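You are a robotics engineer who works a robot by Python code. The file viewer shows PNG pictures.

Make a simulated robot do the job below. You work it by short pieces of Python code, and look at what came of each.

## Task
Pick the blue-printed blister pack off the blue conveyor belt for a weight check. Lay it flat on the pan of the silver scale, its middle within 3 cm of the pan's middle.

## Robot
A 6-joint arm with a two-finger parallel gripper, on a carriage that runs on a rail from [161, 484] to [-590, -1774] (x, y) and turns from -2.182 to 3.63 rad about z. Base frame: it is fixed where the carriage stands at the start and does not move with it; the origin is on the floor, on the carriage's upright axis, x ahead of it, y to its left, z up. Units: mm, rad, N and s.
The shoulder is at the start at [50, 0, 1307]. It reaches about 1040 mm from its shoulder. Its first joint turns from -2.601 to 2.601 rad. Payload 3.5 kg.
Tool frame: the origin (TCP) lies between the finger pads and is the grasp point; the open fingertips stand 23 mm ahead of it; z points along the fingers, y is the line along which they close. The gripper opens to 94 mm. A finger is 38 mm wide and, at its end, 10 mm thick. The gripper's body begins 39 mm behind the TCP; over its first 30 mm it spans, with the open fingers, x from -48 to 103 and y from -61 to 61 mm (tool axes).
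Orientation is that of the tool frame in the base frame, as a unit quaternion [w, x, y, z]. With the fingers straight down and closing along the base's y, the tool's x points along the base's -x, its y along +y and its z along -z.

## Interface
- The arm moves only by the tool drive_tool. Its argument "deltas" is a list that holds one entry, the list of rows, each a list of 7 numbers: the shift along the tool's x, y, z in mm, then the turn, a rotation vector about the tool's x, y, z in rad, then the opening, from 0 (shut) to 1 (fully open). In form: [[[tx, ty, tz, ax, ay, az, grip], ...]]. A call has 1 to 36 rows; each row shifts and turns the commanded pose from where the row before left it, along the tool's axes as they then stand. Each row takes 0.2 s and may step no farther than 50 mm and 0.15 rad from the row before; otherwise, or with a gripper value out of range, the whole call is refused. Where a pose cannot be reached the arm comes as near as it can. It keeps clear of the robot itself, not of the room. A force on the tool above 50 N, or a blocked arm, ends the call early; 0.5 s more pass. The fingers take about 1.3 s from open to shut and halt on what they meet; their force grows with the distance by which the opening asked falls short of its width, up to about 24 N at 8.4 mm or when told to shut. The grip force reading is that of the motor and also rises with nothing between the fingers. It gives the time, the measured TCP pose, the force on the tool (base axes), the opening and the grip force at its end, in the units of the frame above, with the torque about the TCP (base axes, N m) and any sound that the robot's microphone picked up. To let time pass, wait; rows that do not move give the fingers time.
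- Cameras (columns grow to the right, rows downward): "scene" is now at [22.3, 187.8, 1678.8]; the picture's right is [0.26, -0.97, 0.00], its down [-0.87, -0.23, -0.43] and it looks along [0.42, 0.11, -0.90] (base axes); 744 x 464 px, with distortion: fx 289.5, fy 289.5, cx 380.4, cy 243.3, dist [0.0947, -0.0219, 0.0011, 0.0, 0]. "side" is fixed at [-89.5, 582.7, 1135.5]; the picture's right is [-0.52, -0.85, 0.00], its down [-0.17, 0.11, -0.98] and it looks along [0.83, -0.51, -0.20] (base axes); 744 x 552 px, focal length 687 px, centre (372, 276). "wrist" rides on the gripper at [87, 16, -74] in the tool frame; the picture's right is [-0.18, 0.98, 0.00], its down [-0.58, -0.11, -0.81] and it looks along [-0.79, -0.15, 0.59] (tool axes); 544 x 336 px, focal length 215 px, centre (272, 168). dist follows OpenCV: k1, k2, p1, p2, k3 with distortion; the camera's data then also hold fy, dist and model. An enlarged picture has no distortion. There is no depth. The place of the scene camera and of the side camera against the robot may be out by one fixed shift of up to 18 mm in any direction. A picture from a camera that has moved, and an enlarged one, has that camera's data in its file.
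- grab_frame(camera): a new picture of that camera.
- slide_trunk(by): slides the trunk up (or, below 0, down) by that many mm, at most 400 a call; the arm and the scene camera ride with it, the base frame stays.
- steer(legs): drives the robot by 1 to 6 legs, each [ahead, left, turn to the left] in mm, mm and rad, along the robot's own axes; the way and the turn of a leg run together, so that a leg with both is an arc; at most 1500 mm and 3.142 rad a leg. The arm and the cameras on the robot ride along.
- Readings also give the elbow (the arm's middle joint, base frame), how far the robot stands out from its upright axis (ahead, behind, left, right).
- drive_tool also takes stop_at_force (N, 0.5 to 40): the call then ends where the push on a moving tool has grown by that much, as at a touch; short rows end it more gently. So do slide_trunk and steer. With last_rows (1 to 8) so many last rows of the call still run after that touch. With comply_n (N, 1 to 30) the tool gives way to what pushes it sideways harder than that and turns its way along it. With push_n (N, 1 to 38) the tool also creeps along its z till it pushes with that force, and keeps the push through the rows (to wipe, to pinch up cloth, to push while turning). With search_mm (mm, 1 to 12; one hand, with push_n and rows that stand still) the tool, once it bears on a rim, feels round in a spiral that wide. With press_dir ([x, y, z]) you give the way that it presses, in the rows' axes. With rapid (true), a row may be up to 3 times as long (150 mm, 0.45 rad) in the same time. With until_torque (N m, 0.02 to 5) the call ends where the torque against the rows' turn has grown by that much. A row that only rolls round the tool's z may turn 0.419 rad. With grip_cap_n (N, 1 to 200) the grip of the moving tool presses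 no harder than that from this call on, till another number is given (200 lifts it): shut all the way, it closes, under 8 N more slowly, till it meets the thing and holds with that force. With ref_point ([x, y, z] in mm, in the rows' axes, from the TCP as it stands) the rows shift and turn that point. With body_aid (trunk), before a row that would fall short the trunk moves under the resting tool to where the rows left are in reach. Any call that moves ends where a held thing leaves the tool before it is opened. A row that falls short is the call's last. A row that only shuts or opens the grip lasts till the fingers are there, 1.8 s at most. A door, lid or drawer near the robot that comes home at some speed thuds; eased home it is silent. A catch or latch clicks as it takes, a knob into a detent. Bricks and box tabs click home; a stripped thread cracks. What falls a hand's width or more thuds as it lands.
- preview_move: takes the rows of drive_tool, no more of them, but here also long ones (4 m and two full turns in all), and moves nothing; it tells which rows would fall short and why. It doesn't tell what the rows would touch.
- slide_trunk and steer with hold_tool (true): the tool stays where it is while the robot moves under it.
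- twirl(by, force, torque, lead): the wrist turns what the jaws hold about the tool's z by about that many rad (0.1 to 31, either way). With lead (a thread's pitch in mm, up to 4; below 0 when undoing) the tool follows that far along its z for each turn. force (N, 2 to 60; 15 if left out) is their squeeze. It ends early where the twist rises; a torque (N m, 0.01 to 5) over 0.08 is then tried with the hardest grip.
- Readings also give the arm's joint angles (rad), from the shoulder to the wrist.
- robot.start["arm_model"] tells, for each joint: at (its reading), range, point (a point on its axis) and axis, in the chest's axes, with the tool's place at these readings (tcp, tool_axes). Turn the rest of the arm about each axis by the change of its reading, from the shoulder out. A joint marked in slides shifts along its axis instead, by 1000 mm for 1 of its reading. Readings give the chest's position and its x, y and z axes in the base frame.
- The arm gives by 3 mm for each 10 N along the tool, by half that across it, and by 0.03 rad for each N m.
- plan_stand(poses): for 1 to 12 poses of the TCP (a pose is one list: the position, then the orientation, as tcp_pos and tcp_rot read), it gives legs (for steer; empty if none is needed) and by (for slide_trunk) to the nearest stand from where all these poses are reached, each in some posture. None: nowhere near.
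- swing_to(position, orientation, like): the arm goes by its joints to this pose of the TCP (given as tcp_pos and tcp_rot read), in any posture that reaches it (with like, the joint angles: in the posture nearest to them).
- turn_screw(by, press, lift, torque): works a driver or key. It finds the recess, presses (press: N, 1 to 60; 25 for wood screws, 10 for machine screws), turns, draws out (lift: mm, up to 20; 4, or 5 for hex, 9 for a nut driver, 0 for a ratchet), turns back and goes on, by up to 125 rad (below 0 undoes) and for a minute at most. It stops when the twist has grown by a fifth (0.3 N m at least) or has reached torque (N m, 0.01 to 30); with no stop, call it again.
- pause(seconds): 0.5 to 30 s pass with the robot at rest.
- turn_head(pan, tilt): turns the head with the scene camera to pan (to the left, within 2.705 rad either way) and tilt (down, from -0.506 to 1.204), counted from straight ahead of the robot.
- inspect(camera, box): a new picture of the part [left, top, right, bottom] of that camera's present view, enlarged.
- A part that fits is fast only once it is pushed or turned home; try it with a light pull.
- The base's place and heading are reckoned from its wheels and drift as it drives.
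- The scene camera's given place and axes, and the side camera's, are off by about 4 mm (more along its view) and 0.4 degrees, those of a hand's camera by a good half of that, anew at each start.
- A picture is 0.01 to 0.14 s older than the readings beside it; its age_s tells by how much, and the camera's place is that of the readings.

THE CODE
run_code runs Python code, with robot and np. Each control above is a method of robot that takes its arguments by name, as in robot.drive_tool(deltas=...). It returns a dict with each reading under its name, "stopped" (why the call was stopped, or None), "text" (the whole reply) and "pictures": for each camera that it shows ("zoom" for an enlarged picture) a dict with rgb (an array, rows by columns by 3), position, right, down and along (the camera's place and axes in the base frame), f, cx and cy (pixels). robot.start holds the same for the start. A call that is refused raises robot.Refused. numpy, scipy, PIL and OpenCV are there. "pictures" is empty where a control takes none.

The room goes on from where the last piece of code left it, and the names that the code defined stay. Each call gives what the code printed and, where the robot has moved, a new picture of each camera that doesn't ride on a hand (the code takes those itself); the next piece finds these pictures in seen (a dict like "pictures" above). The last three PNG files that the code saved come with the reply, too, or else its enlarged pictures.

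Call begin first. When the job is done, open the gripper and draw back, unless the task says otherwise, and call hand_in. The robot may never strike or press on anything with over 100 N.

Request:
begin()

```text
The code runs in /workdir/runs/start0.
clock: 0.0
tcp_pos: [424.5, 460.1, 1135.8]
tcp_rot: [0.0, 0.0, 1.0, 0.0]
ft_force: [-0.5, -0.3, 0.6]
moment: [0.01, -0.02, -0.02]
width: 94.0
finger_force: 0.1
joint angles: [-0.887, 0.0, 0.096, 0.096, 0.0, -1.571, 0.887]
elbow: [361.7, 383.2, 1304.4]
trunk travel left (down, up): [-832.0, 138.0]
robot x, y, heading: [-1.6, 2.3, 0.001]
stands out: [477.0, 771.0, 722.0, 2012.0]
chest position: [-0.1, 1.0, 1308.3]
chest axes: [[1.0, 0.0, 0.0], [0.0, 1.0, 0.0], [0.0, 0.0, 1.0]]
head pan, tilt: [0.258, 1.124]
at 0 s; pictures: scene, side
```

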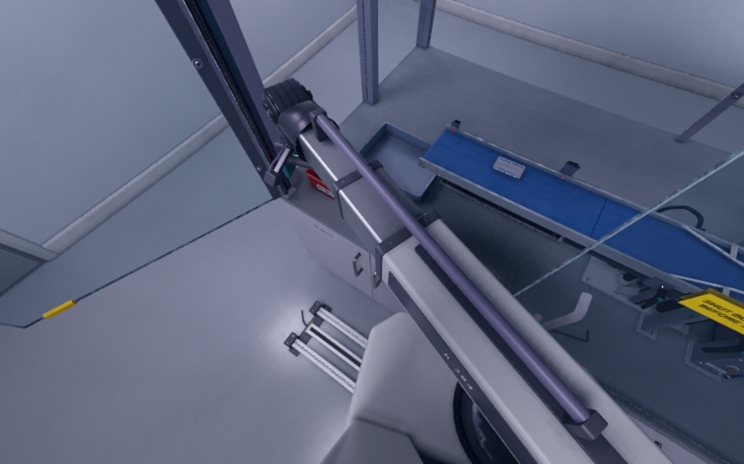

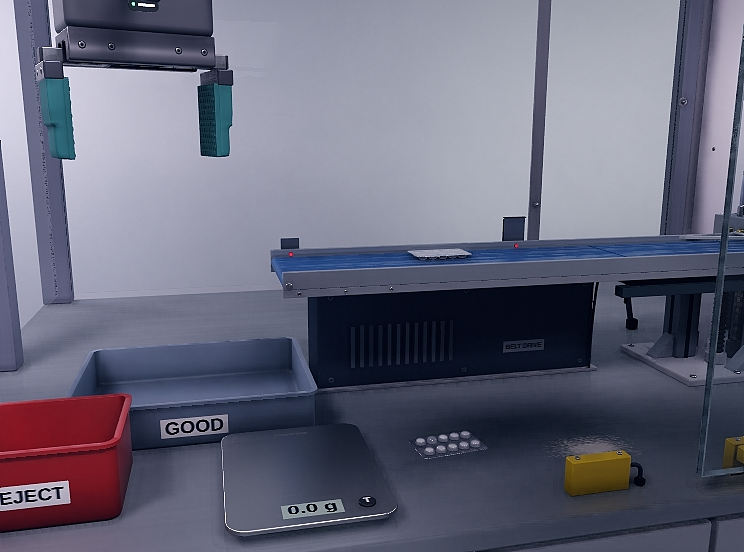

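```python
import pprint
s=robot.start
for k,v in s.items():
    if k=='pictures':
        for c,p in v.items():
            print(c,{a:(b if a!='rgb' else b.shape) for a,b in p.items()})
    else: print(k, v)
r=robot.inspect(camera='side',box=[380,220,504,290])
print(r['text'])
r=robot.inspect(camera='scene',box=[470,135,560,195])
print(r['text'])
r=robot.grab_frame(camera='wrist')
print(r['text'])
from PIL import Image
Image.fromarray(r['pictures']['wrist']['rgb']).save('w.png')
```

```text
stopped None
text clock: 0.0
tcp_pos: [424.5, 460.1, 1135.8]
tcp_rot: [0.0, 0.0, 1.0, 0.0]
ft_force: [-0.5, -0.3, 0.6]
moment: [0.01, -0.02, -0.02]
width: 94.0
finger_force: 0.1
joint angles: [-0.887, 0.0, 0.096, 0.096, 0.0, -1.571, 0.887]
elbow: [361.7, 383.2, 1304.4]
trunk travel left (down, up): [-832.0, 138.0]
robot x, y, heading: [-1.6, 2.3, 0.001]
stands out: [477.0, 771.0, 722.0, 2012.0]
chest position: [-0.1, 1.0, 1308.3]
chest axes: [[1.0, 0.0, 0.0], [0.0, 1.0, 0.0], [0.0, 0.0, 1.0]]
head pan, tilt: [0.258, 1.124]
clock 0.0
tcp_pos [424.5, 460.1, 1135.8]
tcp_rot [0.0, 0.0, 1.0, 0.0]
ft_force [-0.5, -0.3, 0.6]
moment [0.01, -0.02, -0.02]
width 94.0
finger_force 0.1
joint angles [-0.887, 0.0, 0.096, 0.096, 0.0, -1.571, 0.887]
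elbow [361.7, 383.2, 1304.4]
trunk travel left (down, up) [-832.0, 138.0]
robot x, y, heading [-1.6, 2.3, 0.001]
stands out [477.0, 771.0, 722.0, 2012.0]
chest position [-0.1, 1.0, 1308.3]
chest axes [[1.0, 0.0, 0.0], [0.0, 1.0, 0.0], [0.0, 0.0, 1.0]]
head pan, tilt [0.258, 1.124]
scene {'position': array([  22.3,  187.8, 1678.8]), 'right': array([ 0.2555, -0.9668,  0.    ]), 'down': array([-0.8723, -0.2305, -0.4313]), 'along': array([ 0.417 ,  0.1102, -0.9022]), 'f': 289.5, 'cx': 380.4, 'cy': 243.3, 'fy': 289.5, 'dist': array([ 0.0947, -0.0219,  0.0011,  0.    ,  0.    ]), 'model': 'radial', 'age_s': 0.032, 'rgb': (464, 744, 3)}
wrist {'position': array([ 336.3,  474.1, 1209.3]), 'right': array([1.837e-01, 9.830e-01, 8.000e-04]), 'down': array([ 0.5811, -0.1092,  0.8064]), 'along': array([ 0.7928, -0.1477, -0.5913]), 'f': 214.6, 'cx': 272.0, 'cy': 168.0, 'age_s': 0.033, 'rgb': (336, 544, 3)}
side {'position': array([ -89.5,  582.7, 1135.5]), 'right': array([-0.5249, -0.8512,  0.    ]), 'down': array([-0.1729,  0.1066, -0.9791]), 'along': array([ 0.8334, -0.5139, -0.2032]), 'f': 686.7, 'cx': 372.0, 'cy': 276.0, 'age_s': 0.116, 'rgb': (552, 744, 3)}
arm_model {'at': [-0.88645, 0.0, 0.09652, 0.09652, 0.0, -1.5708, 0.88645], 'range': [[-2.56563, 2.56563], [0.0, 0.0], [0.0, 0.24435], [0.0, 0.24435], [-2.86234, 2.86234], [-2.00713, 2.00713], [-3.00197, 3.00197]], 'point': [[50.0, 0.0, -110.0], [50.0, 0.0, 0.0], [288.0, 291.7, 0.0], [361.7, 382.0, 0.0], [361.7, 382.0, 0.0], [424.9, 459.5, 0.0], [424.9, 459.5, -65.0]], 'axis': [[0.0, 0.0, -1.0], [0.0, 0.0, 0.0], [0.6322, 0.7748, 0.0], [0.6322, 0.7748, 0.0], [0.6322, 0.7748, 0.0], [0.7748, -0.6322, 0.0], [0.0, 0.0, -1.0]], 'slides': [False, False, True, True, False, False, False], 'tcp': [424.9, 459.5, -172.0], 'tool_axes': [[-1.0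, 0.0, 0.0], [0.0, 1.0, 0.0], [0.0, 0.0, -1.0]]}
6.00 times; it has an f, cx and cy of its own
7.77 times; it has an f, cx and cy of its own
taken
at 0 s; pictures: w.png
```

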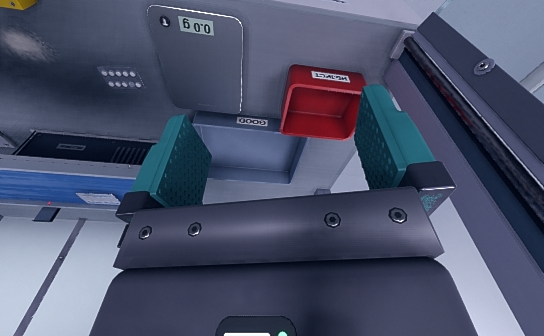

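```python
def sv(r,name,cam=None):
    p=r['pictures']
    k=cam or list(p.keys())[0]
    Image.fromarray(p[k]['rgb']).save(name)
    return p[k]
z1=sv(robot.inspect(camera='side',box=[380,215,520,295]),'z1.png')
z2=sv(robot.inspect(camera='scene',box=[465,135,565,200]),'z2.png')
r=robot.inspect(camera='side',box=[200,390,520,552]);z3=sv(r,'z3.png')
print(r['text'], {a:(b if a!='rgb' else b.shape) for a,b in z3.items()})
print(r.keys())
```

```text
2.33 times; it has an f, cx and cy of its own {'position': array([ -89.5,  582.7, 1135.5]), 'right': array([-0.5249, -0.8512,  0.    ]), 'down': array([-0.1729,  0.1066, -0.9791]), 'along': array([ 0.8334, -0.5139, -0.2032]), 'f': 1596.7, 'cx': 399.9, 'cy': -89.7, 'age_s': 0.116, 'rgb': (552, 744, 3)}
dict_keys(['stopped', 'text', '2.33 times; it has an f, cx and cy of its own', 'pictures'])
at 0 s; pictures: z1.png, z2.png, z3.png
```

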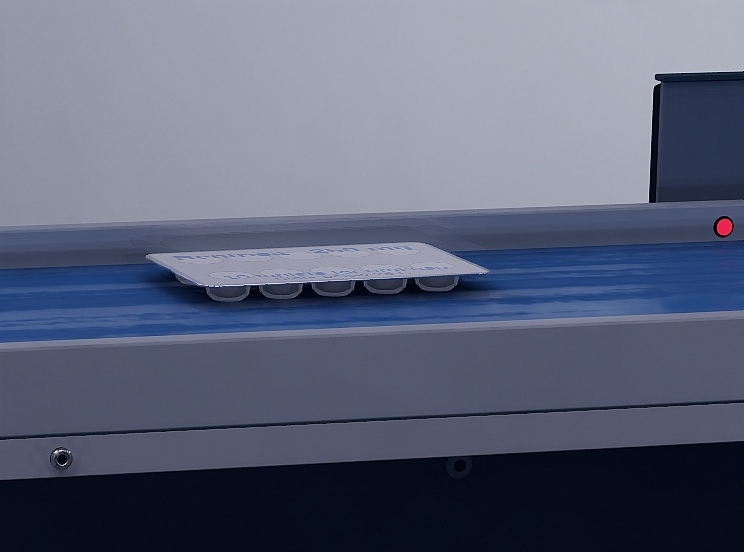

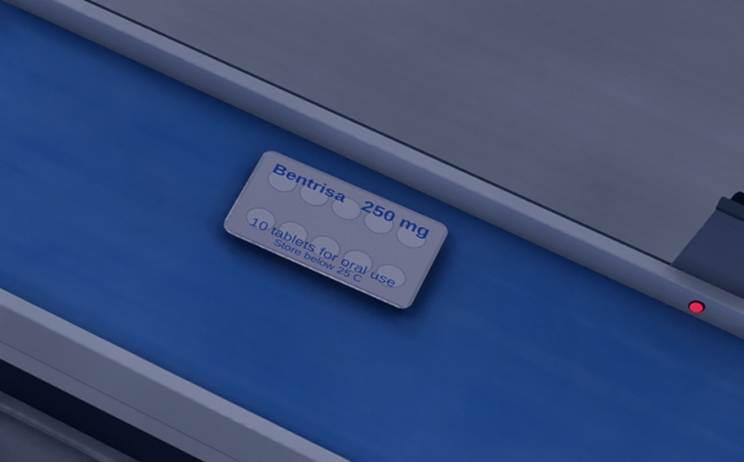

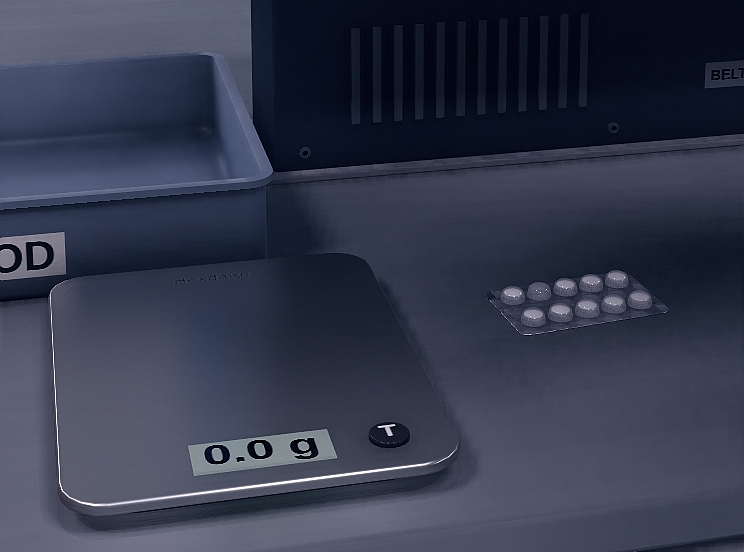

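```python
import cv2
def ray(p,u,v):
    if 'dist' in p and p.get('dist') is not None and np.any(np.array(p['dist'])!=0):
        K=np.array([[p['f'],0,p['cx']],[0,p.get('fy',p['f']),p['cy']],[0,0,1.]])
        x,y=cv2.undistortPoints(np.array([[[u,v]]],float),K,np.array(p['dist'],float))[0,0]
    else:
        x=(u-p['cx'])/p['f'];y=(v-p['cy'])/p['f']
    d=np.array(p['along'])+x*np.array(p['right'])+y*np.array(p['down'])
    return np.array(p['position'],float),d/np.linalg.norm(d)
def tri(*obs):
    A=np.zeros((3,3));b=np.zeros(3);R=[]
    for p,u,v in obs:
        o,d=ray(p,u,v);M=np.eye(3)-np.outer(d,d);A+=M;b+=M@o;R.append((o,M))
    X=np.linalg.solve(A,b)
    return X.round(1),[round(float(np.linalg.norm(M@(X-o))),1) for o,M in R]
def onz(p,u,v,z):
    o,d=ray(p,u,v);return (o+d*(z-o[2])/d[2]).round(1)
def proj(p,X):
    q=np.array(X,float)-np.array(p['position']);x=q@p['right']/(q@p['along']);y=q@p['down']/(q@p['along'])
    if 'dist' in p:
        k=p['dist'];r2=x*x+y*y;s=1+k[0]*r2+k[1]*r2*r2
        x,y=x*s+2*k[2]*x*y+k[3]*(r2+2*x*x),y*s+k[2]*(r2+2*y*y)+2*k[3]*x*y
    return np.array([p['cx']+p['f']*x,p['cy']+p['f']*y]).round(1)
for a,b in [((145,255),(267,148)),((420,241),(452,228)),((492,272),(409,311)),((197,287),(221,230)),((723,227),(697,307))]:
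    print(tri((z1,*a),(z2,*b)))
r=robot.pause(seconds=1.0)
print(r['text'])
z1b=sv(robot.inspect(camera='side',box=[380,215,520,295]),'z1.png')
```

```text
(array([749.8,  -3.3, 959.6]), [5.4, 5.4])
(array([726.1, -85.2, 959.6]), [6.7, 6.7])
(array([675.4, -69.8, 959.5]), [6.6, 6.6])
(array([699.5,  12.8, 959.1]), [6.8, 6.8])
(array([ 712.1, -190.9,  956.8]), [6.8, 6.8])
clock: 1.0
tcp_pos: [424.5, 460.1, 1135.8]
tcp_rot: [0.0, 0.0, 1.0, 0.0]
ft_force: [0.2, -0.2, -0.5]
mean force: [0.14, -0.11, 0.02]
moment: [0.01, -0.01, 0.0]
width: 94.0
finger_force: 0.1
joint angles: [-0.887, 0.0, 0.096, 0.096, 0.0, -1.571, 0.887]
elbow: [361.7, 383.2, 1304.4]
trunk travel left (down, up): [-832.0, 138.0]
robot x, y, heading: [-1.6, 2.3, 0.001]
stands out: [477.0, 771.0, 722.0, 2012.0]
chest position: [-0.1, 1.0, 1308.3]
chest axes: [[1.0, 0.0, 0.0], [0.0, 1.0, 0.0], [0.0, 0.0, 1.0]]
head pan, tilt: [0.258, 1.124]
at 1 s; pictures: scene, side, z1.png
```

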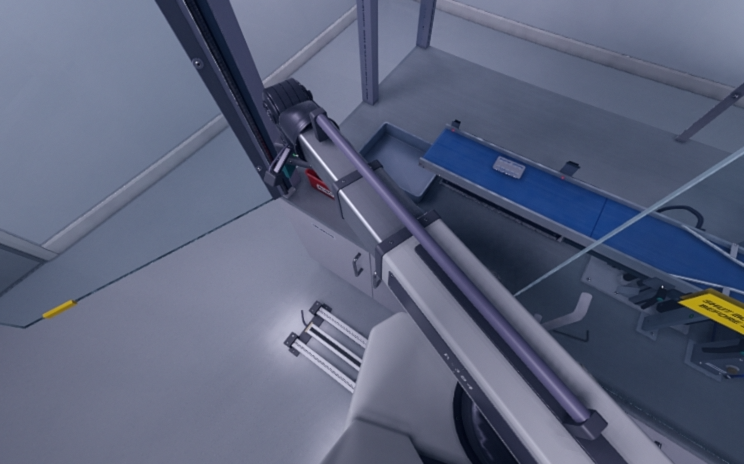

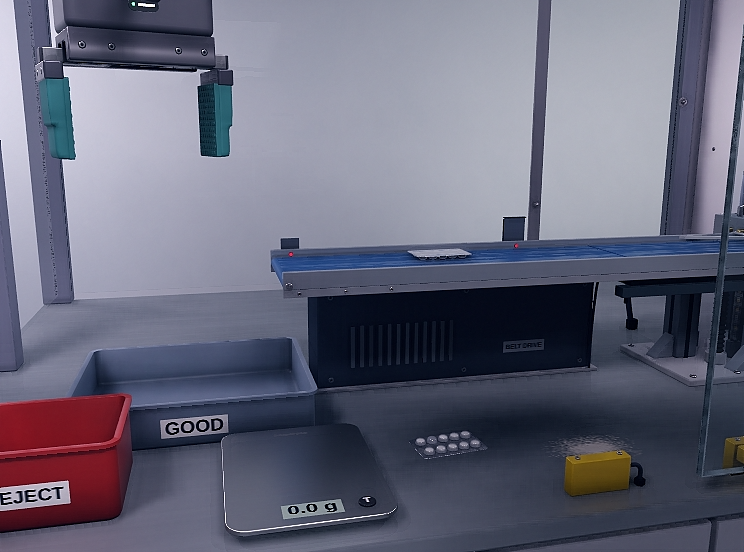

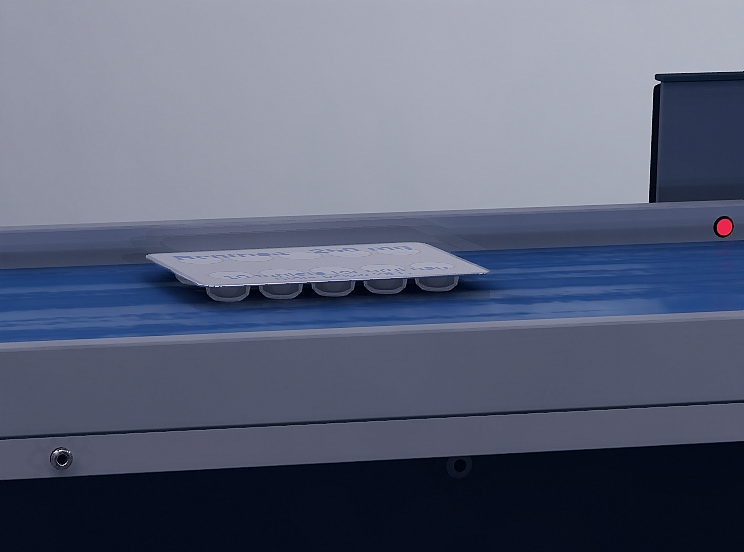

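```python
sc0=seen['scene']; sd0=seen['side']
views={}
for nm,(pa,ti) in dict(a=(-0.32,0.5),b=(0.5,0.45),c=(-1.1,0.6)).items():
    r=robot.turn_head(pan=pa,tilt=ti)
    r=robot.grab_frame(camera='scene')
    views[nm]=sv(r,nm+'.png')
    print(nm,{a:b for a,b in views[nm].items() if a!='rgb'})
```

```text
a {'position': array([  57.4,  136.2, 1736. ]), 'right': array([-0.3131, -0.9497,  0.    ]), 'down': array([-0.4561,  0.1504, -0.8771]), 'along': array([ 0.833 , -0.2746, -0.4802]), 'f': 289.5, 'cx': 380.4, 'cy': 243.3, 'fy': 289.5, 'dist': array([ 0.0947, -0.0219,  0.0011,  0.    ,  0.    ]), 'model': 'radial', 'age_s': 0.047}
b {'position': array([  50.9,  222.2, 1741.6]), 'right': array([ 0.4774, -0.8787,  0.    ]), 'down': array([-0.3819, -0.2075, -0.9006]), 'along': array([ 0.7913,  0.43  , -0.4346]), 'f': 289.5, 'cx': 380.4, 'cy': 243.3, 'fy': 289.5, 'dist': array([ 0.0947, -0.0219,  0.0011,  0.    ,  0.    ]), 'model': 'radial', 'age_s': 0.026}
c {'position': array([   2.4,   77.2, 1725.4]), 'right': array([-0.8902, -0.4555,  0.    ]), 'down': array([-0.2575,  0.5034, -0.8248]), 'along': array([ 0.3757, -0.7343, -0.5654]), 'f': 289.5, 'cx': 380.4, 'cy': 243.3, 'fy': 289.5, 'dist': array([ 0.0947, -0.0219,  0.0011,  0.    ,  0.    ]), 'model': 'radial', 'age_s': 0.025}
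at 6 s; pictures: scene, side, a.png, b.png, c.png
```

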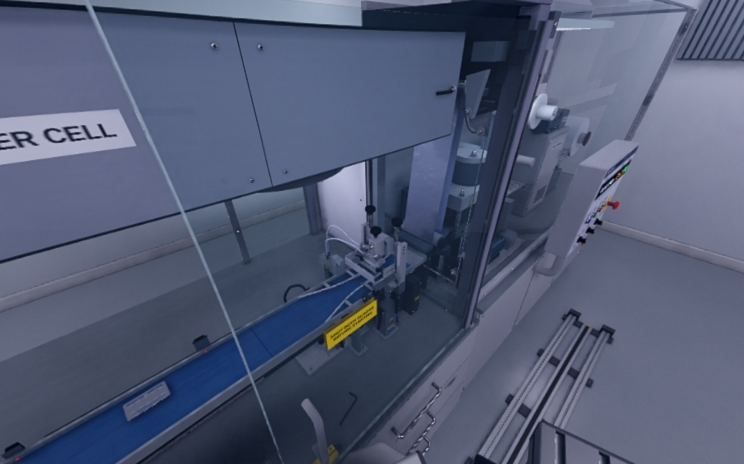

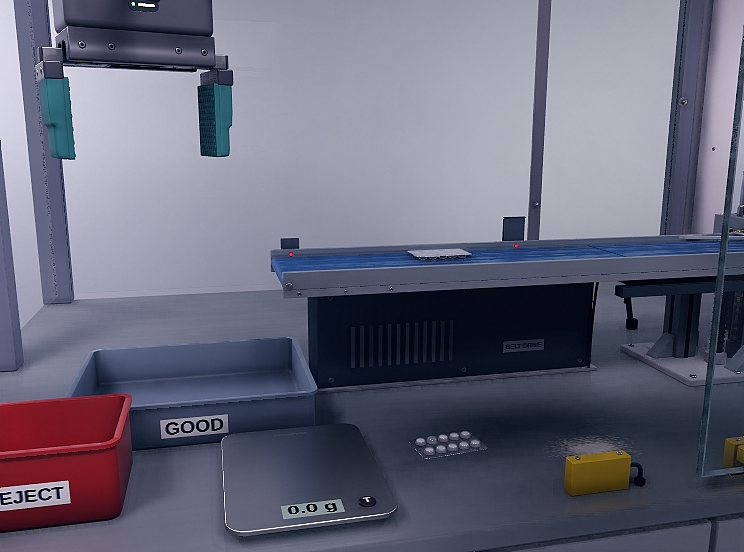

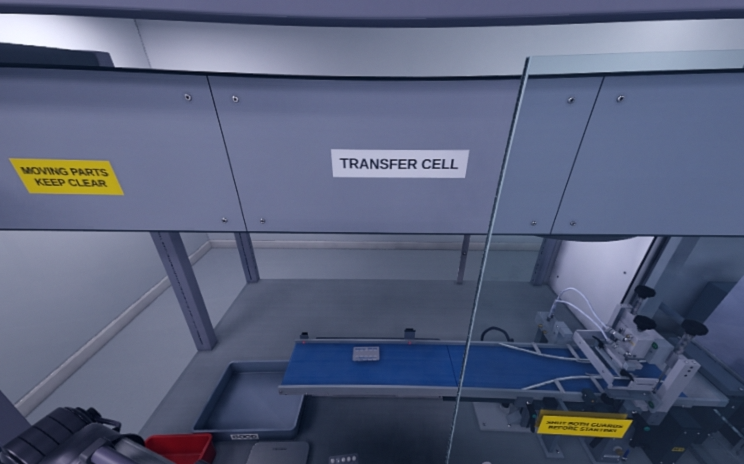

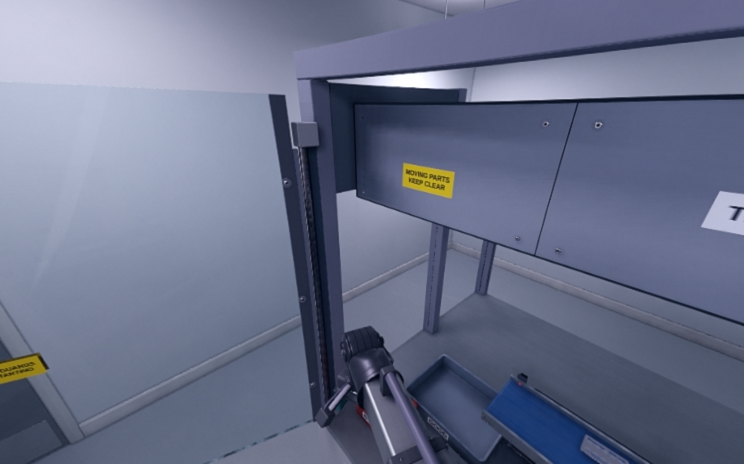

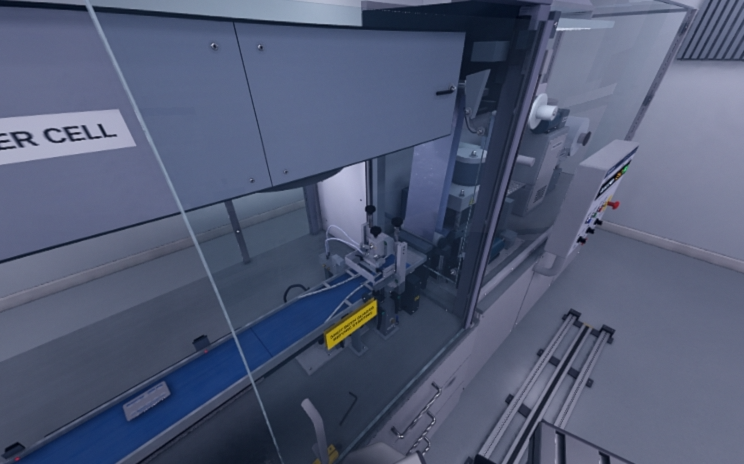

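```python
ea=np.array([2258,-751,0.]);ea/=np.linalg.norm(ea);el=np.array([-ea[1],ea[0],0])
def M(X): X=np.array(X,float);return np.array([X@ea,X@el,X[2]]).round(1)
def vline(*obs):
    A=[];b=[]
    for p,u,v in obs:
        o,d=ray(p,u,v);n=np.array([-d[1],d[0]]);n/=np.linalg.norm(n);A.append(n);b.append(n@o[:2])
    X=np.linalg.lstsq(np.array(A),np.array(b),rcond=None)[0]
    return X.round(1),(np.array(A)@X-b).round(1)
a,b,c=views['a'],views['b'],views['c']
g=vline((a,527,58),(a,447,463),(sd0,700,470),(sd0,742,40),(c,87,0),(c,282,460),(sc0,744,152),(sc0,516,294))
print('glass edge',g,M([*g[0],0]))
for nm,o in dict(seam_bot=[(a,246,231),(b,536,256)],screw=[(a,225,220),(b,517,238)],seam2=[(a,551,235),(c,273,186)],screw2=[(a,533,223),(c,252,181)],seamtop=[(a,208,75),(b,578,101)],
    ).items():
    X,e=tri(*o);print(nm,X,e,M(X))
print('pack',M([712.7,-36,959.5]),'tcp',M([424.5,460.1,1135.8]))
w0=robot.grab_frame(camera='wrist')['pictures']['wrist']
for nm,o in dict(T=[(w0,165,21),(sd0,367,500)],disp=[(w0,196,25),(sd0,312,508)],good=[(w0,252,121),(sd0,194,426)],tp=[(w0,120,78),(sd0,448,444)],pk=[(w0,98,199),(sd0,439,253)]).items():
    X,e=tri(*o);print(nm,X,e,M(X))
print(robot.preview_move(deltas=[[[0,0,150,0,0,0,1]]])['text'])
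print(robot.preview_move(deltas=[[[-288,-496,0,0,0,0,1]]])['text'])
```

```text
glass edge (array([299.5, -71.5]), array([ 0.3,  0.6, -2.8, -5.5, -0.4, -6.4,  7.1,  6.5])) [306.8  26.7   0. ]
seam_bot [ 503.4  204.6 1535.1] [1.9, 1.9] [ 413.1  353.  1535.1]
screw [ 540.3  235.1 1542.3] [1.4, 1.4] [ 438.5  393.6 1542.3]
seam2 [ 364.4 -243.3 1528.4] [2.1, 2.1] [ 422.6 -115.9 1528.4]
screw2 [ 382.2 -221.4 1542.8] [0.7, 0.7] [ 432.5  -89.5 1542.8]
seamtop [ 540.9  205.4 1737.5] [0.8, 0.8] [ 448.4  365.6 1737.5]
pack [687.6 190.8 959.5] tcp [ 257.6  570.6 1135.8]
T [451.5 257.2 773.1] [2.1, 2.1] [347.3 386.5 773.1]
disp [467.8 309.6 772.9] [0.9, 0.9] [346.2 441.4 772.9]
good [695.4 355.  784.1] [0.2, 0.2] [547.8 556.3 784.1]
tp [541.4  82.5 754.2] [0.8, 0.8] [487.7 249.1 754.2]
pk [719.6 -32.9 959.7] [1.2, 1.2] [693.2 195.9 959.7]
would fall short: row 1 (row 1: the arm can't take that pose from this posture; short by 149.0 mm and 0.0 rad; the last pose is in reach with the trunk moved by -150.0 mm; with body_aid the robot looks for a place from which the rows are in reach)
every row is in reach
at 6 s; pictures: scene, side
```

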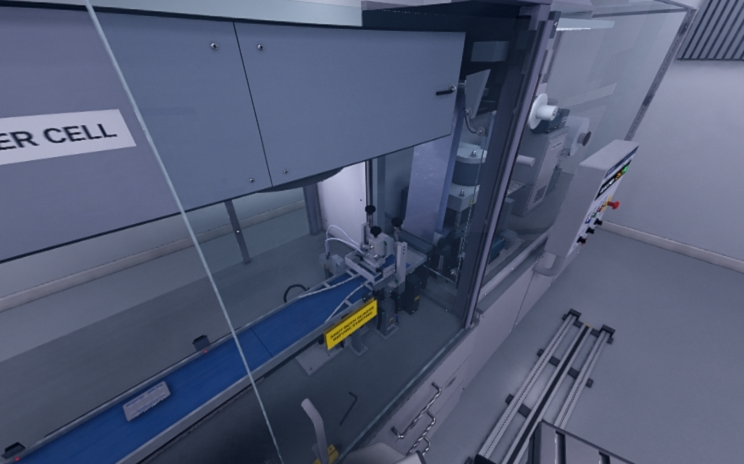

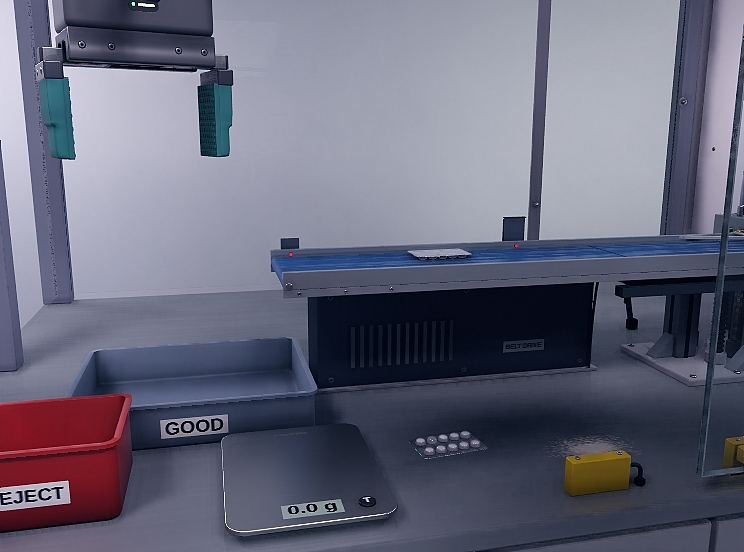

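```python
for nm,(pa,ti) in dict(d=(1.3,1.0),e=(-0.32,1.2),f=(2.4,1.0)).items():
    r=robot.turn_head(pan=pa,tilt=ti)
    r=robot.grab_frame(camera='scene')
    views[nm]=sv(r,nm+'.png')
for uv in [(280,197),(25,325)]:
    print(M(onz(sc0,*uv,775)))
print(vline((sc0,275,180),(b,325,410)))
```

```text
[279.1 836.3 775. ]
[-440.9 1124.1  775. ]
(array([571.2, 729.3]), array([0., 0.]))
at 14 s; pictures: scene, side, d.png, e.png, f.png
```

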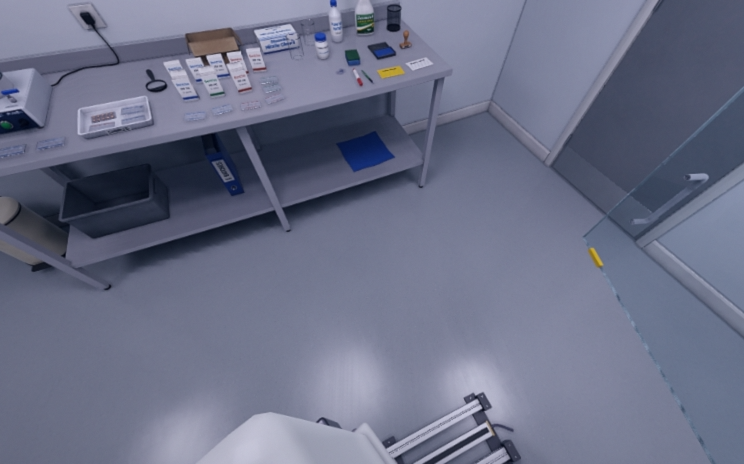

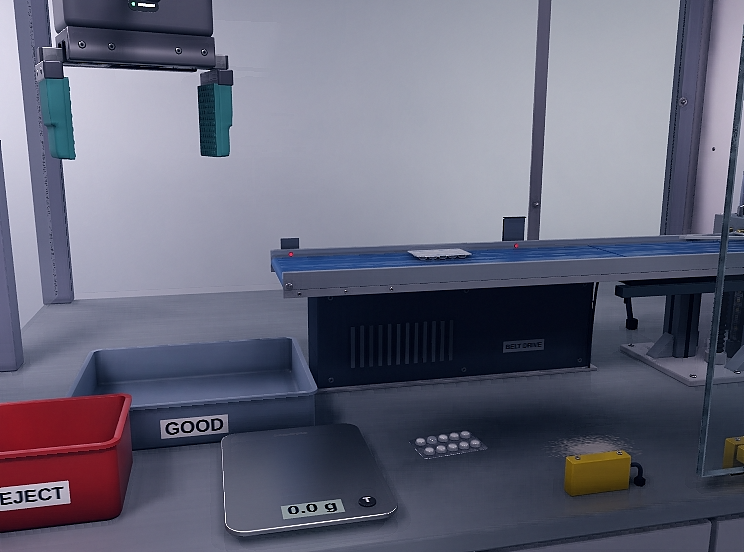

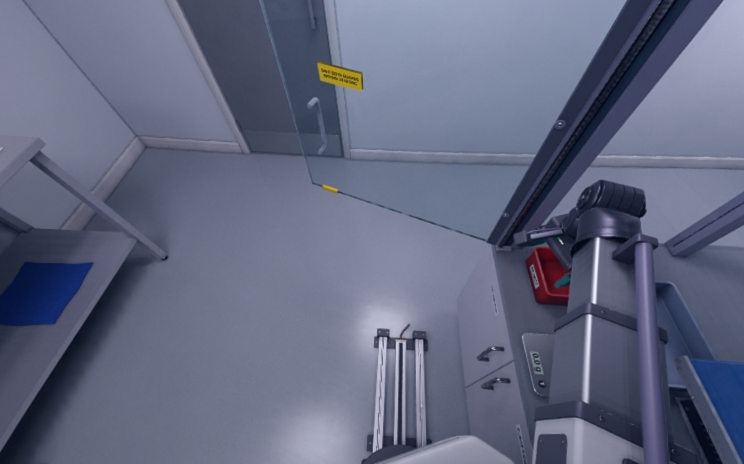

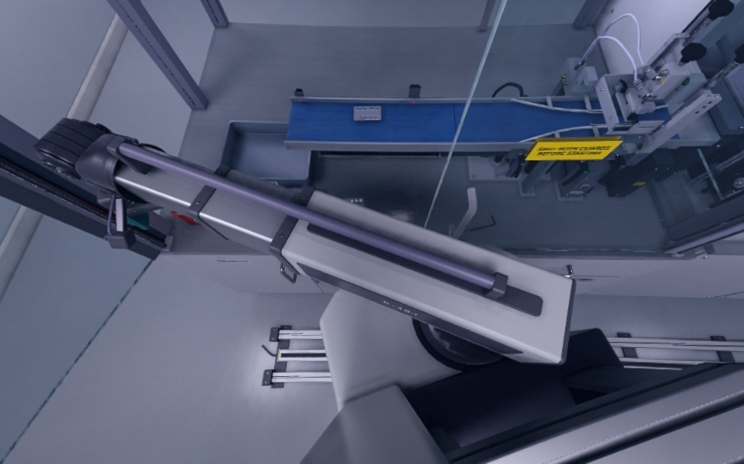

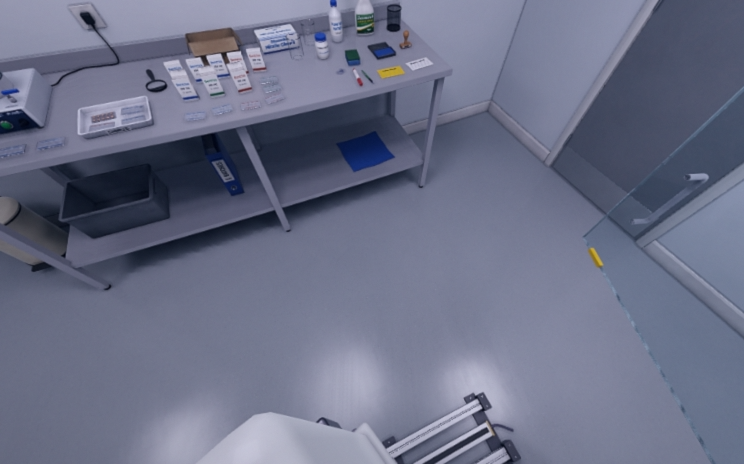

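```python
from scipy.spatial.transform import Rotation as Rot
def B(a,l,z): return a*ea+l*el+np.array([0,0,z])
def RQ(q): return Rot.from_quat([q[1],q[2],q[3],q[0]])
last={}
def show(r):
    global last
    last=r
    print({k:r.get(k) for k in ['stopped','clock','tcp_pos','tcp_rot','ft_force','mean force','width','finger_force','joint angles','robot x, y, heading']},'M',M(r['tcp_pos']))
    return r
def Rdown(xdir):
    x=np.array(xdir,float);x[2]=0;x/=np.linalg.norm(x);z=np.array([0,0,-1.]);return Rot.from_matrix(np.c_[x,np.cross(z,x),z])
def rows_to(P,R=None,g=1,step=25,astep=0.1,n=None):
    p0=np.array(last['tcp_pos']);R0=RQ(last['tcp_rot'])
    if R is None:R=R0
    dp=np.array(P,float)-p0;rv=(R0.inv()*R).as_rotvec()
    n=n or max(1,int(np.ceil(max(np.linalg.norm(dp)/step,np.linalg.norm(rv)/astep))))
    rows=[];Rc=R0
    for i in range(n):
        rows.append([*map(float,Rc.inv().apply(dp/n)),*map(float,rv/n),float(g)]);Rc=Rc*Rot.from_rotvec(rv/n)
    return rows
def go(P,R=None,g=1,step=25,astep=0.1,**k):
    rows=rows_to(P,R,g,step,astep)
    t=robot.preview_move(deltas=[rows])['text']
    if 'every row' not in t: print('PREVIEW',t);return None
    return show(robot.drive_tool(deltas=[rows],**k))
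show(robot.turn_head(pan=0.0,tilt=1.0))
go(B(380,480,last['tcp_pos'][2]))
v=200*el
r=show(robot.steer(legs=[[float(v[0]),float(v[1]),0]],hold_tool=True))
print(r['text'])
w=sv(robot.grab_frame(camera='wrist'),'w.png')
```

```text
{'stopped': None, 'clock': 16.1, 'tcp_pos': [424.5, 460.1, 1135.8], 'tcp_rot': [0.0, 0.0, 1.0, 0.0], 'ft_force': [0.3, -0.2, 0.2], 'mean force': None, 'width': 94.0, 'finger_force': 0.0, 'joint angles': [-0.887, 0.0, 0.096, 0.096, 0.0, -1.571, 0.887], 'robot x, y, heading': [-1.6, 2.3, 0.001]} M [ 257.6  570.6 1135.8]
{'stopped': None, 'clock': 18.2, 'tcp_pos': [513.6, 334.2, 1134.9], 'tcp_rot': [0.0, 0.0, 1.0, 0.0], 'ft_force': [-1.1, 0.5, 0.1], 'mean force': None, 'width': 94.0, 'finger_force': 0.0, 'joint angles': [-0.625, 0.0, 0.086, 0.086, 0.0, -1.571, 0.625], 'robot x, y, heading': [-1.6, 2.3, 0.001]} M [ 381.9  479.2 1134.9]
{'stopped': None, 'clock': 23.3, 'tcp_pos': [514.5, 339.0, 1135.0], 'tcp_rot': [0.0, -0.002, 1.0, -0.001], 'ft_force': [0.1, -0.2, 0.0], 'mean force': None, 'width': 94.0, 'finger_force': 0.1, 'joint angles': [-0.347, 0.0, 0.012, 0.012, 0.0, -1.571, 0.347], 'robot x, y, heading': [63.4, 191.1, 0.004]} M [ 381.2  484.  1135. ]
clock: 23.3
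tcp_pos: [514.5, 339.0, 1135.0]
tcp_rot: [0.0, -0.002, 1.0, -0.001]
ft_force: [0.1, -0.2, 0.0]
moment: [0.0, 0.01, -0.01]
width: 94.0
finger_force: 0.1
joint angles: [-0.347, 0.0, 0.012, 0.012, 0.0, -1.571, 0.347]
elbow: [417.5, 299.7, 1306.1]
trunk travel left (down, up): [-832.0, 138.0]
robot x, y, heading: [63.4, 191.1, 0.004]
stands out: [498.0, 844.0, 531.0, 2200.0]
chest position: [61.7, 190.6, 1308.1]
chest axes: [[1.0, 0.0043, 0.0003], [-0.0043, 1.0, -0.0001], [-0.0003, 0.0001, 1.0]]
head pan, tilt: [0.002, 1.0]
at 23 s; pictures: scene, side, w.png
```

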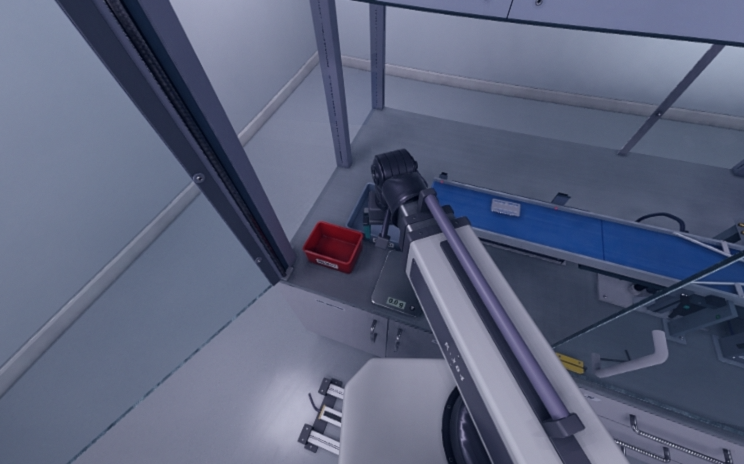

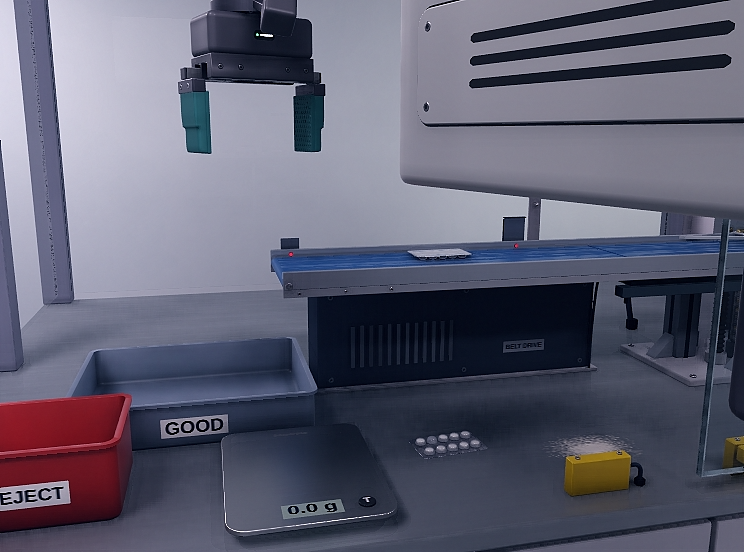

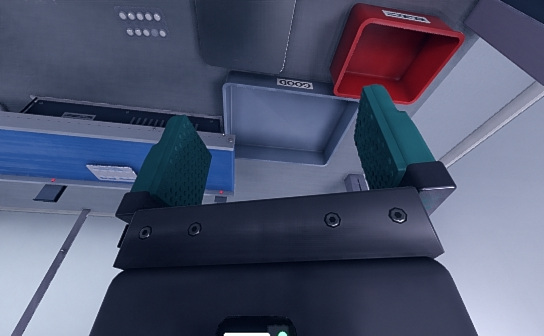

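```python
Rg=Rdown(-el)
go(B(480,280,1135),Rg)
w1=sv(robot.grab_frame(camera='wrist'),'w.png')
w1z=sv(robot.inspect(camera='wrist',box=[170,0,400,142]),'wz.png')
for uv in [(222,436),(355,424),(397,510),(226,535)]:
    print(M(onz(sd0,*uv,773)))
```

```text
{'stopped': None, 'clock': 26.3, 'tcp_pos': [541.4, 111.6, 1135.5], 'tcp_rot': [0.002, -0.585, 0.811, 0.003], 'ft_force': [-0.1, -0.1, 0.0], 'mean force': None, 'width': 94.0, 'finger_force': 0.0, 'joint angles': [0.187, 0.0, 0.019, 0.019, 0.005, -1.574, -1.433], 'robot x, y, heading': [63.4, 191.1, 0.004]} M [ 478.5  276.8 1135.5]
[535.5 523.7 773. ]
[532.9 358.  773. ]
[323.6 359.8 773. ]
[318.3 524.6 773. ]
at 26 s; pictures: scene, side, w.png, wz.png
```

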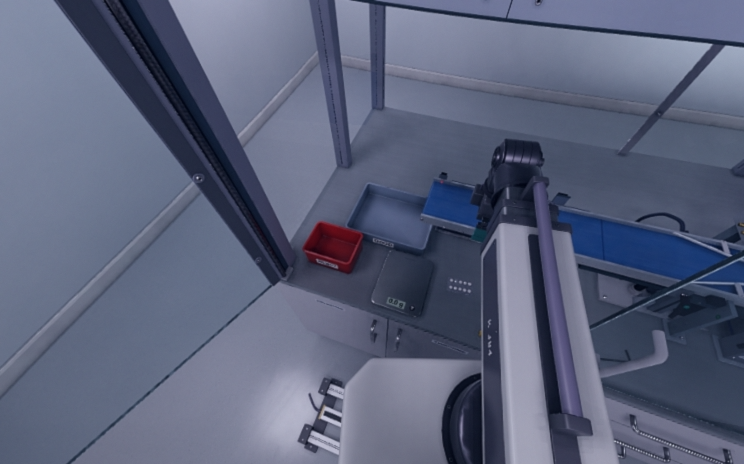

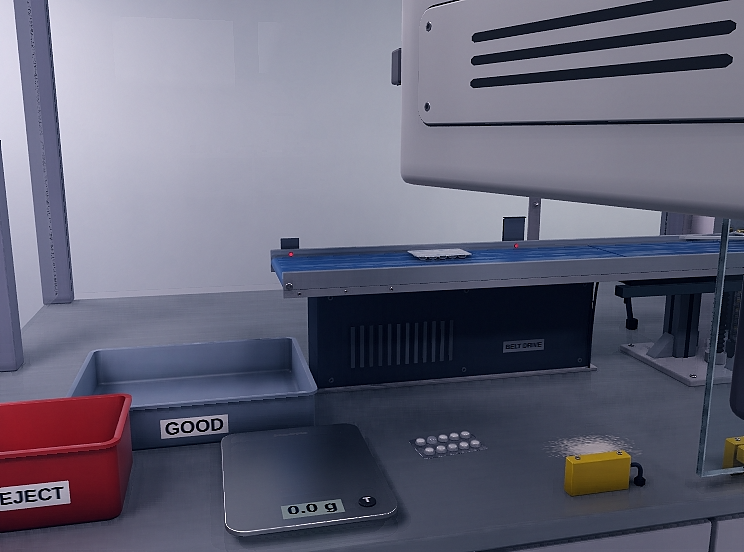

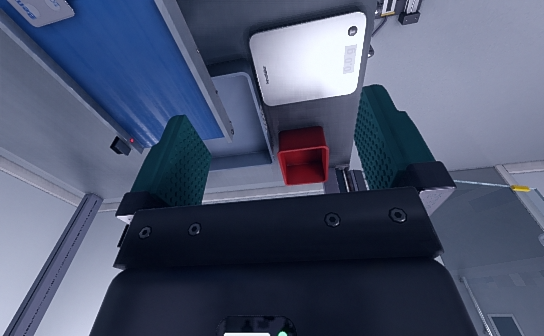

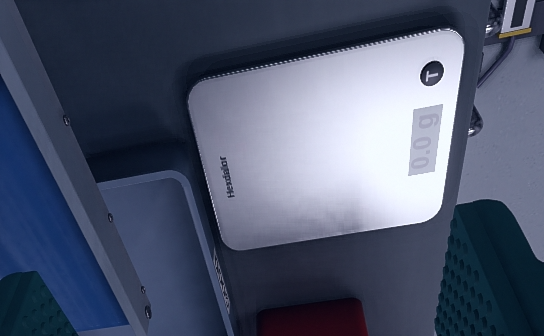

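```python
sc1=seen['scene']
for uv in [(184,82),(467,26),(440,220),(224,254),(432,74),(425,140)]:
    print(M(onz(w1z,*uv,773)))
for nm,o in dict(T=[(w1z,432,74),(z3,389,432)],disp=[(w1z,425,140),(z3,263,452)],logo=[(w1z,227,176),(z3,213,277)],T2=[(w1z,432,74),(w0,165,21)],T3=[(w1z,432,74),(sc1,413,308)]).items():
    X,e=tri(*o);print(nm,X,e,M(X))
zs=sv(robot.inspect(camera='scene',box=[350,235,470,325]),'zs.png')
go(B(660,170,1135),Rg)
w2=sv(robot.grab_frame(camera='wrist'),'w.png')
```

```text
[534.8 354.8 773. ]
[322.2 356.9 773. ]
[320.7 522.1 773. ]
[538.6 522.3 773. ]
[343.6 385.  773. ]
[343.6 437.4 773. ]
T [448.  256.3 774.9] [0.4, 0.4] [344.2 384.6 774.9]
disp [464.7 307.9 772.7] [1.1, 1.1] [343.8 438.8 772.7]
logo [630.3 253.1 773.9] [1.6, 1.6] [518.2 439.1 773.9]
T2 [449.8 258.3 772.3] [2.5, 2.5] [345.3 387.1 772.3]
T3 [442.5 258.3 763.1] [5.2, 5.2] [338.4 384.8 763.1]
{'stopped': None, 'clock': 27.5, 'tcp_pos': [591.9, 59.1, 1135.0], 'tcp_rot': [0.0, -0.585, 0.811, 0.002], 'ft_force': [-0.9, 0.5, -0.2], 'mean force': None, 'width': 94.0, 'finger_force': 0.1, 'joint angles': [0.274, 0.0, 0.049, 0.049, 0.002, -1.574, -1.517], 'robot x, y, heading': [63.4, 191.1, 0.004]} M [ 543.   242.9 1135. ]
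at 27 s; pictures: scene, side, zs.png, w.png
```

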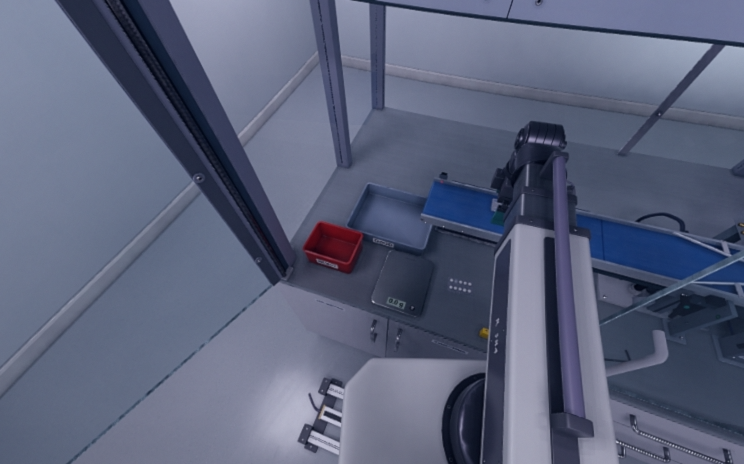

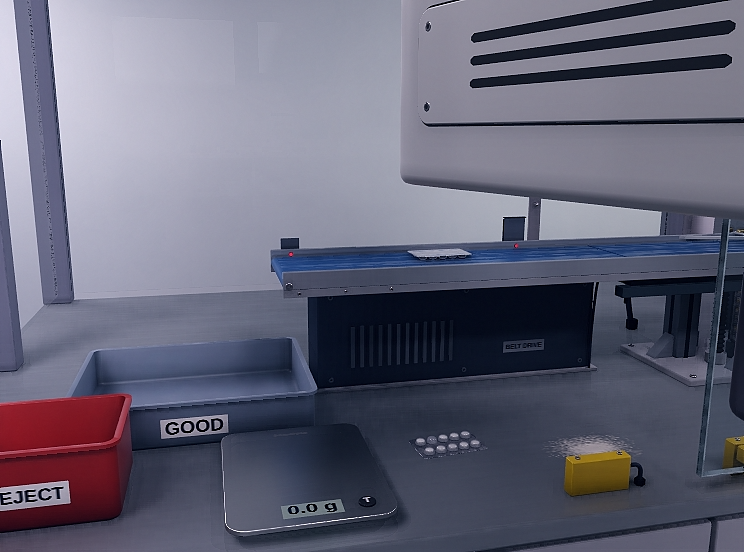

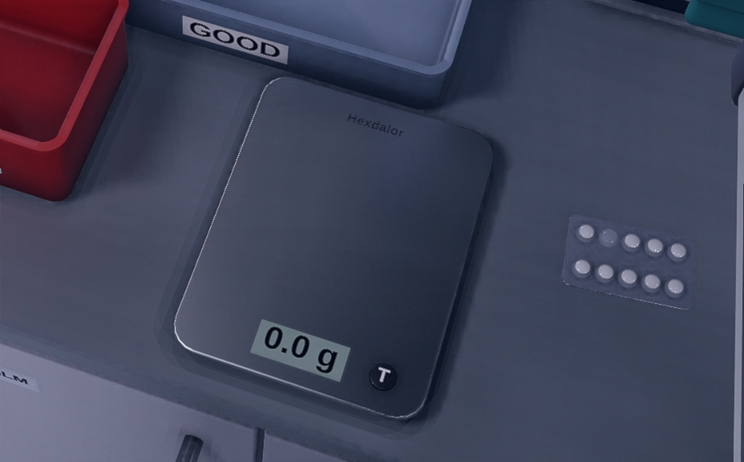

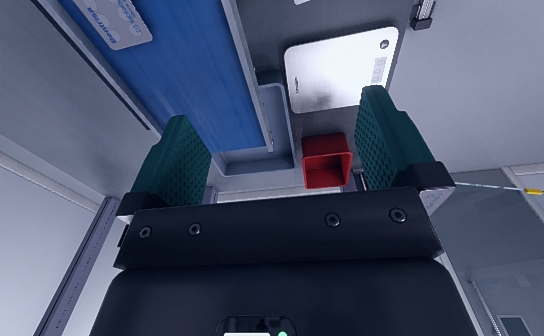

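```python
print(last['text'])
rows=rows_to(B(660,170,1135),Rg)
print(np.round(rows,3))
print(robot.preview_move(deltas=[rows])['text'])
```

```text
clock: 27.5
tcp_pos: [591.9, 59.1, 1135.0]
tcp_rot: [0.0, -0.585, 0.811, 0.002]
ft_force: [-0.9, 0.5, -0.2]
moment: [0.0, -0.02, 0.01]
width: 94.0
finger_force: 0.1
joint angles: [0.274, 0.0, 0.049, 0.049, 0.002, -1.574, -1.517]
elbow: [495.7, 85.4, 1306.8]
out of reach, approached as far as the arm can: row 4 (row 4: the arm can't take that pose from this posture; short by 24.0 mm and 0.0 rad)
joints allow a turn about the tool's z of: [4.538, -1.396]
trunk travel left (down, up): [-832.0, 138.0]
robot x, y, heading: [63.4, 191.1, 0.004]
stands out: [591.0, 844.0, 531.0, 2200.0]
chest position: [61.8, 190.7, 1308.1]
chest axes: [[1.0, 0.0043, 0.0002], [-0.0043, 1.0, -0.0002], [-0.0002, 0.0002, 1.0]]
head pan, tilt: [0.002, 1.0]
[[ 1.2149e+01 -1.9499e+01 -9.2000e-02  1.0000e-03  0.0000e+00  0.0000e+00
   1.0000e+00]
 [ 1.2148e+01 -1.9499e+01 -7.6000e-02  1.0000e-03  0.0000e+00  0.0000e+00
   1.0000e+00]
 [ 1.2148e+01 -1.9500e+01 -6.1000e-02  1.0000e-03  0.0000e+00  0.0000e+00
   1.0000e+00]
 [ 1.2148e+01 -1.9500e+01 -4.6000e-02  1.0000e-03  0.0000e+00  0.0000e+00
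   1.0000e+00]
 [ 1.2148e+01 -1.9500e+01 -3.1000e-02  1.0000e-03  0.0000e+00  0.0000e+00
   1.0000e+00]
 [ 1.2147e+01 -1.9500e+01 -1.5000e-02  1.0000e-03  0.0000e+00  0.0000e+00
   1.0000e+00]]
would fall short: row 5 (row 5: the arm can't take that pose from this posture; short by 22.0 mm and 0.0 rad; no clear posture reaches the last pose from here; with body_aid the robot looks for a place from which the rows are in reach)
at 27 s; pictures: scene, side
```

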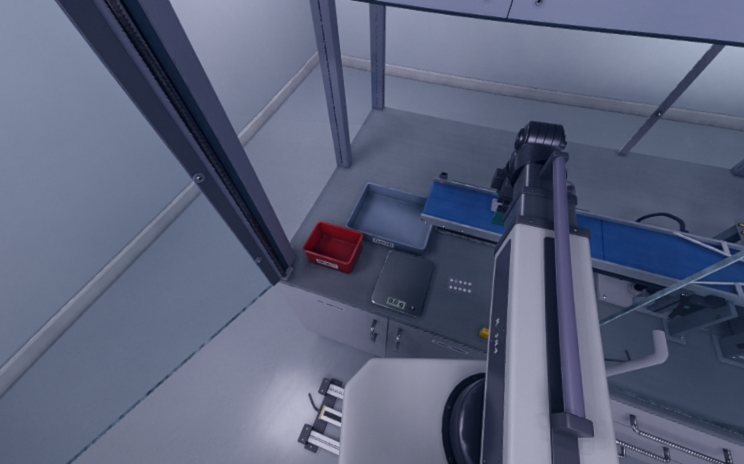

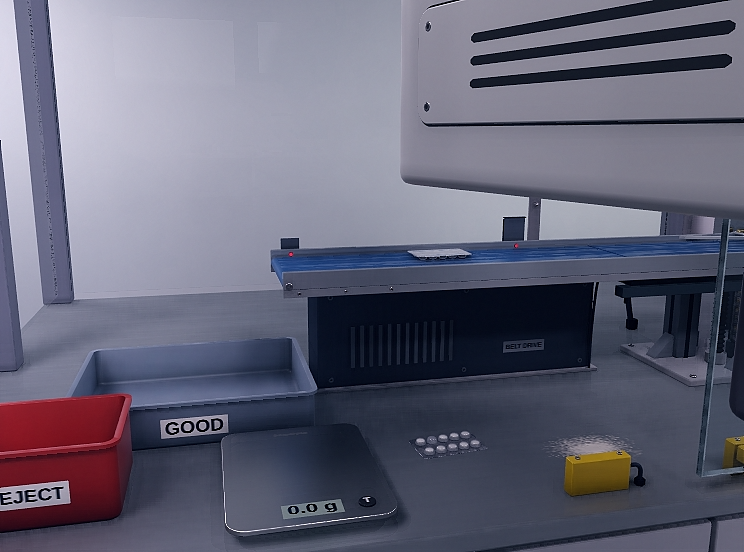

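```python
for a_,l_,z_ in [(690,243,1135),(690,200,1135),(690,170,1135),(690,120,1135),(660,170,1134),(660,170,1136),(660,170,1137),(543,170,1135),(543,120,1135),(620,243,1135),(760,243,1135)]:
    rows=rows_to(B(a_,l_,z_),Rg)
    print(a_,l_,z_,len(rows),robot.preview_move(deltas=[rows])['text'])
q=Rg.as_quat();q=[q[3],*q[:3]]
print(robot.plan_stand(poses=[[*map(float,B(690,193,975)),*map(float,q)],[*map(float,B(690,193,1050)),*map(float,q)]])['text'])
```

```text
690 243 1135 6 would fall short: row 5 (row 5: the arm can't take that pose from this posture; short by 25.0 mm and 0.0 rad; no clear posture reaches the last pose from here; with body_aid the robot looks for a place from which the rows are in reach)
690 200 1135 7 would fall short: row 5 (row 5: the arm can't take that pose from this posture; short by 21.0 mm and 0.0 rad; no clear posture reaches the last pose from here; with body_aid the robot looks for a place from which the rows are in reach)
690 170 1135 7 would fall short: row 5 (row 5: the arm can't take that pose from this posture; short by 23.0 mm and 0.0 rad; no clear posture reaches the last pose from here; with body_aid the robot looks for a place from which the rows are in reach)
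690 120 1135 8 would fall short: row 5 (row 5: the arm can't take that pose from this posture; short by 23.0 mm and 0.0 rad; no clear posture reaches the last pose from here; with body_aid the robot looks for a place from which the rows are in reach)
660 170 1134 6 would fall short: row 3 (row 3: the arm can't take that pose from this posture; short by 12.0 mm and 0.0 rad; no clear posture reaches the last pose from here; with body_aid the robot looks for a place from which the rows are in reach)
660 170 1136 6 would fall short: row 5 (row 5: the arm can't take that pose from this posture; short by 11.0 mm and 0.0 rad; no clear posture reaches the last pose from here; with body_aid the robot looks for a place from which the rows are in reach)
660 170 1137 6 every row is in reach
543 170 1135 3 every row is in reach
543 120 1135 5 would fall short: row 4 (row 4: the arm can't take that pose from this posture; short by 23.0 mm and 0.0 rad; no clear posture reaches the last pose from here; with body_aid the robot looks for a place from which the rows are in reach)
620 243 1135 4 every row is in reach
760 243 1135 9 would fall short: row 5 (row 5: the arm can't take that pose from this posture; short by 24.0 mm and 0.0 rad; no clear posture reaches the last pose from here; with body_aid the robot looks for a place from which the rows are in reach)
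legs: None
by: None
at 27 s; pictures: scene, side
```

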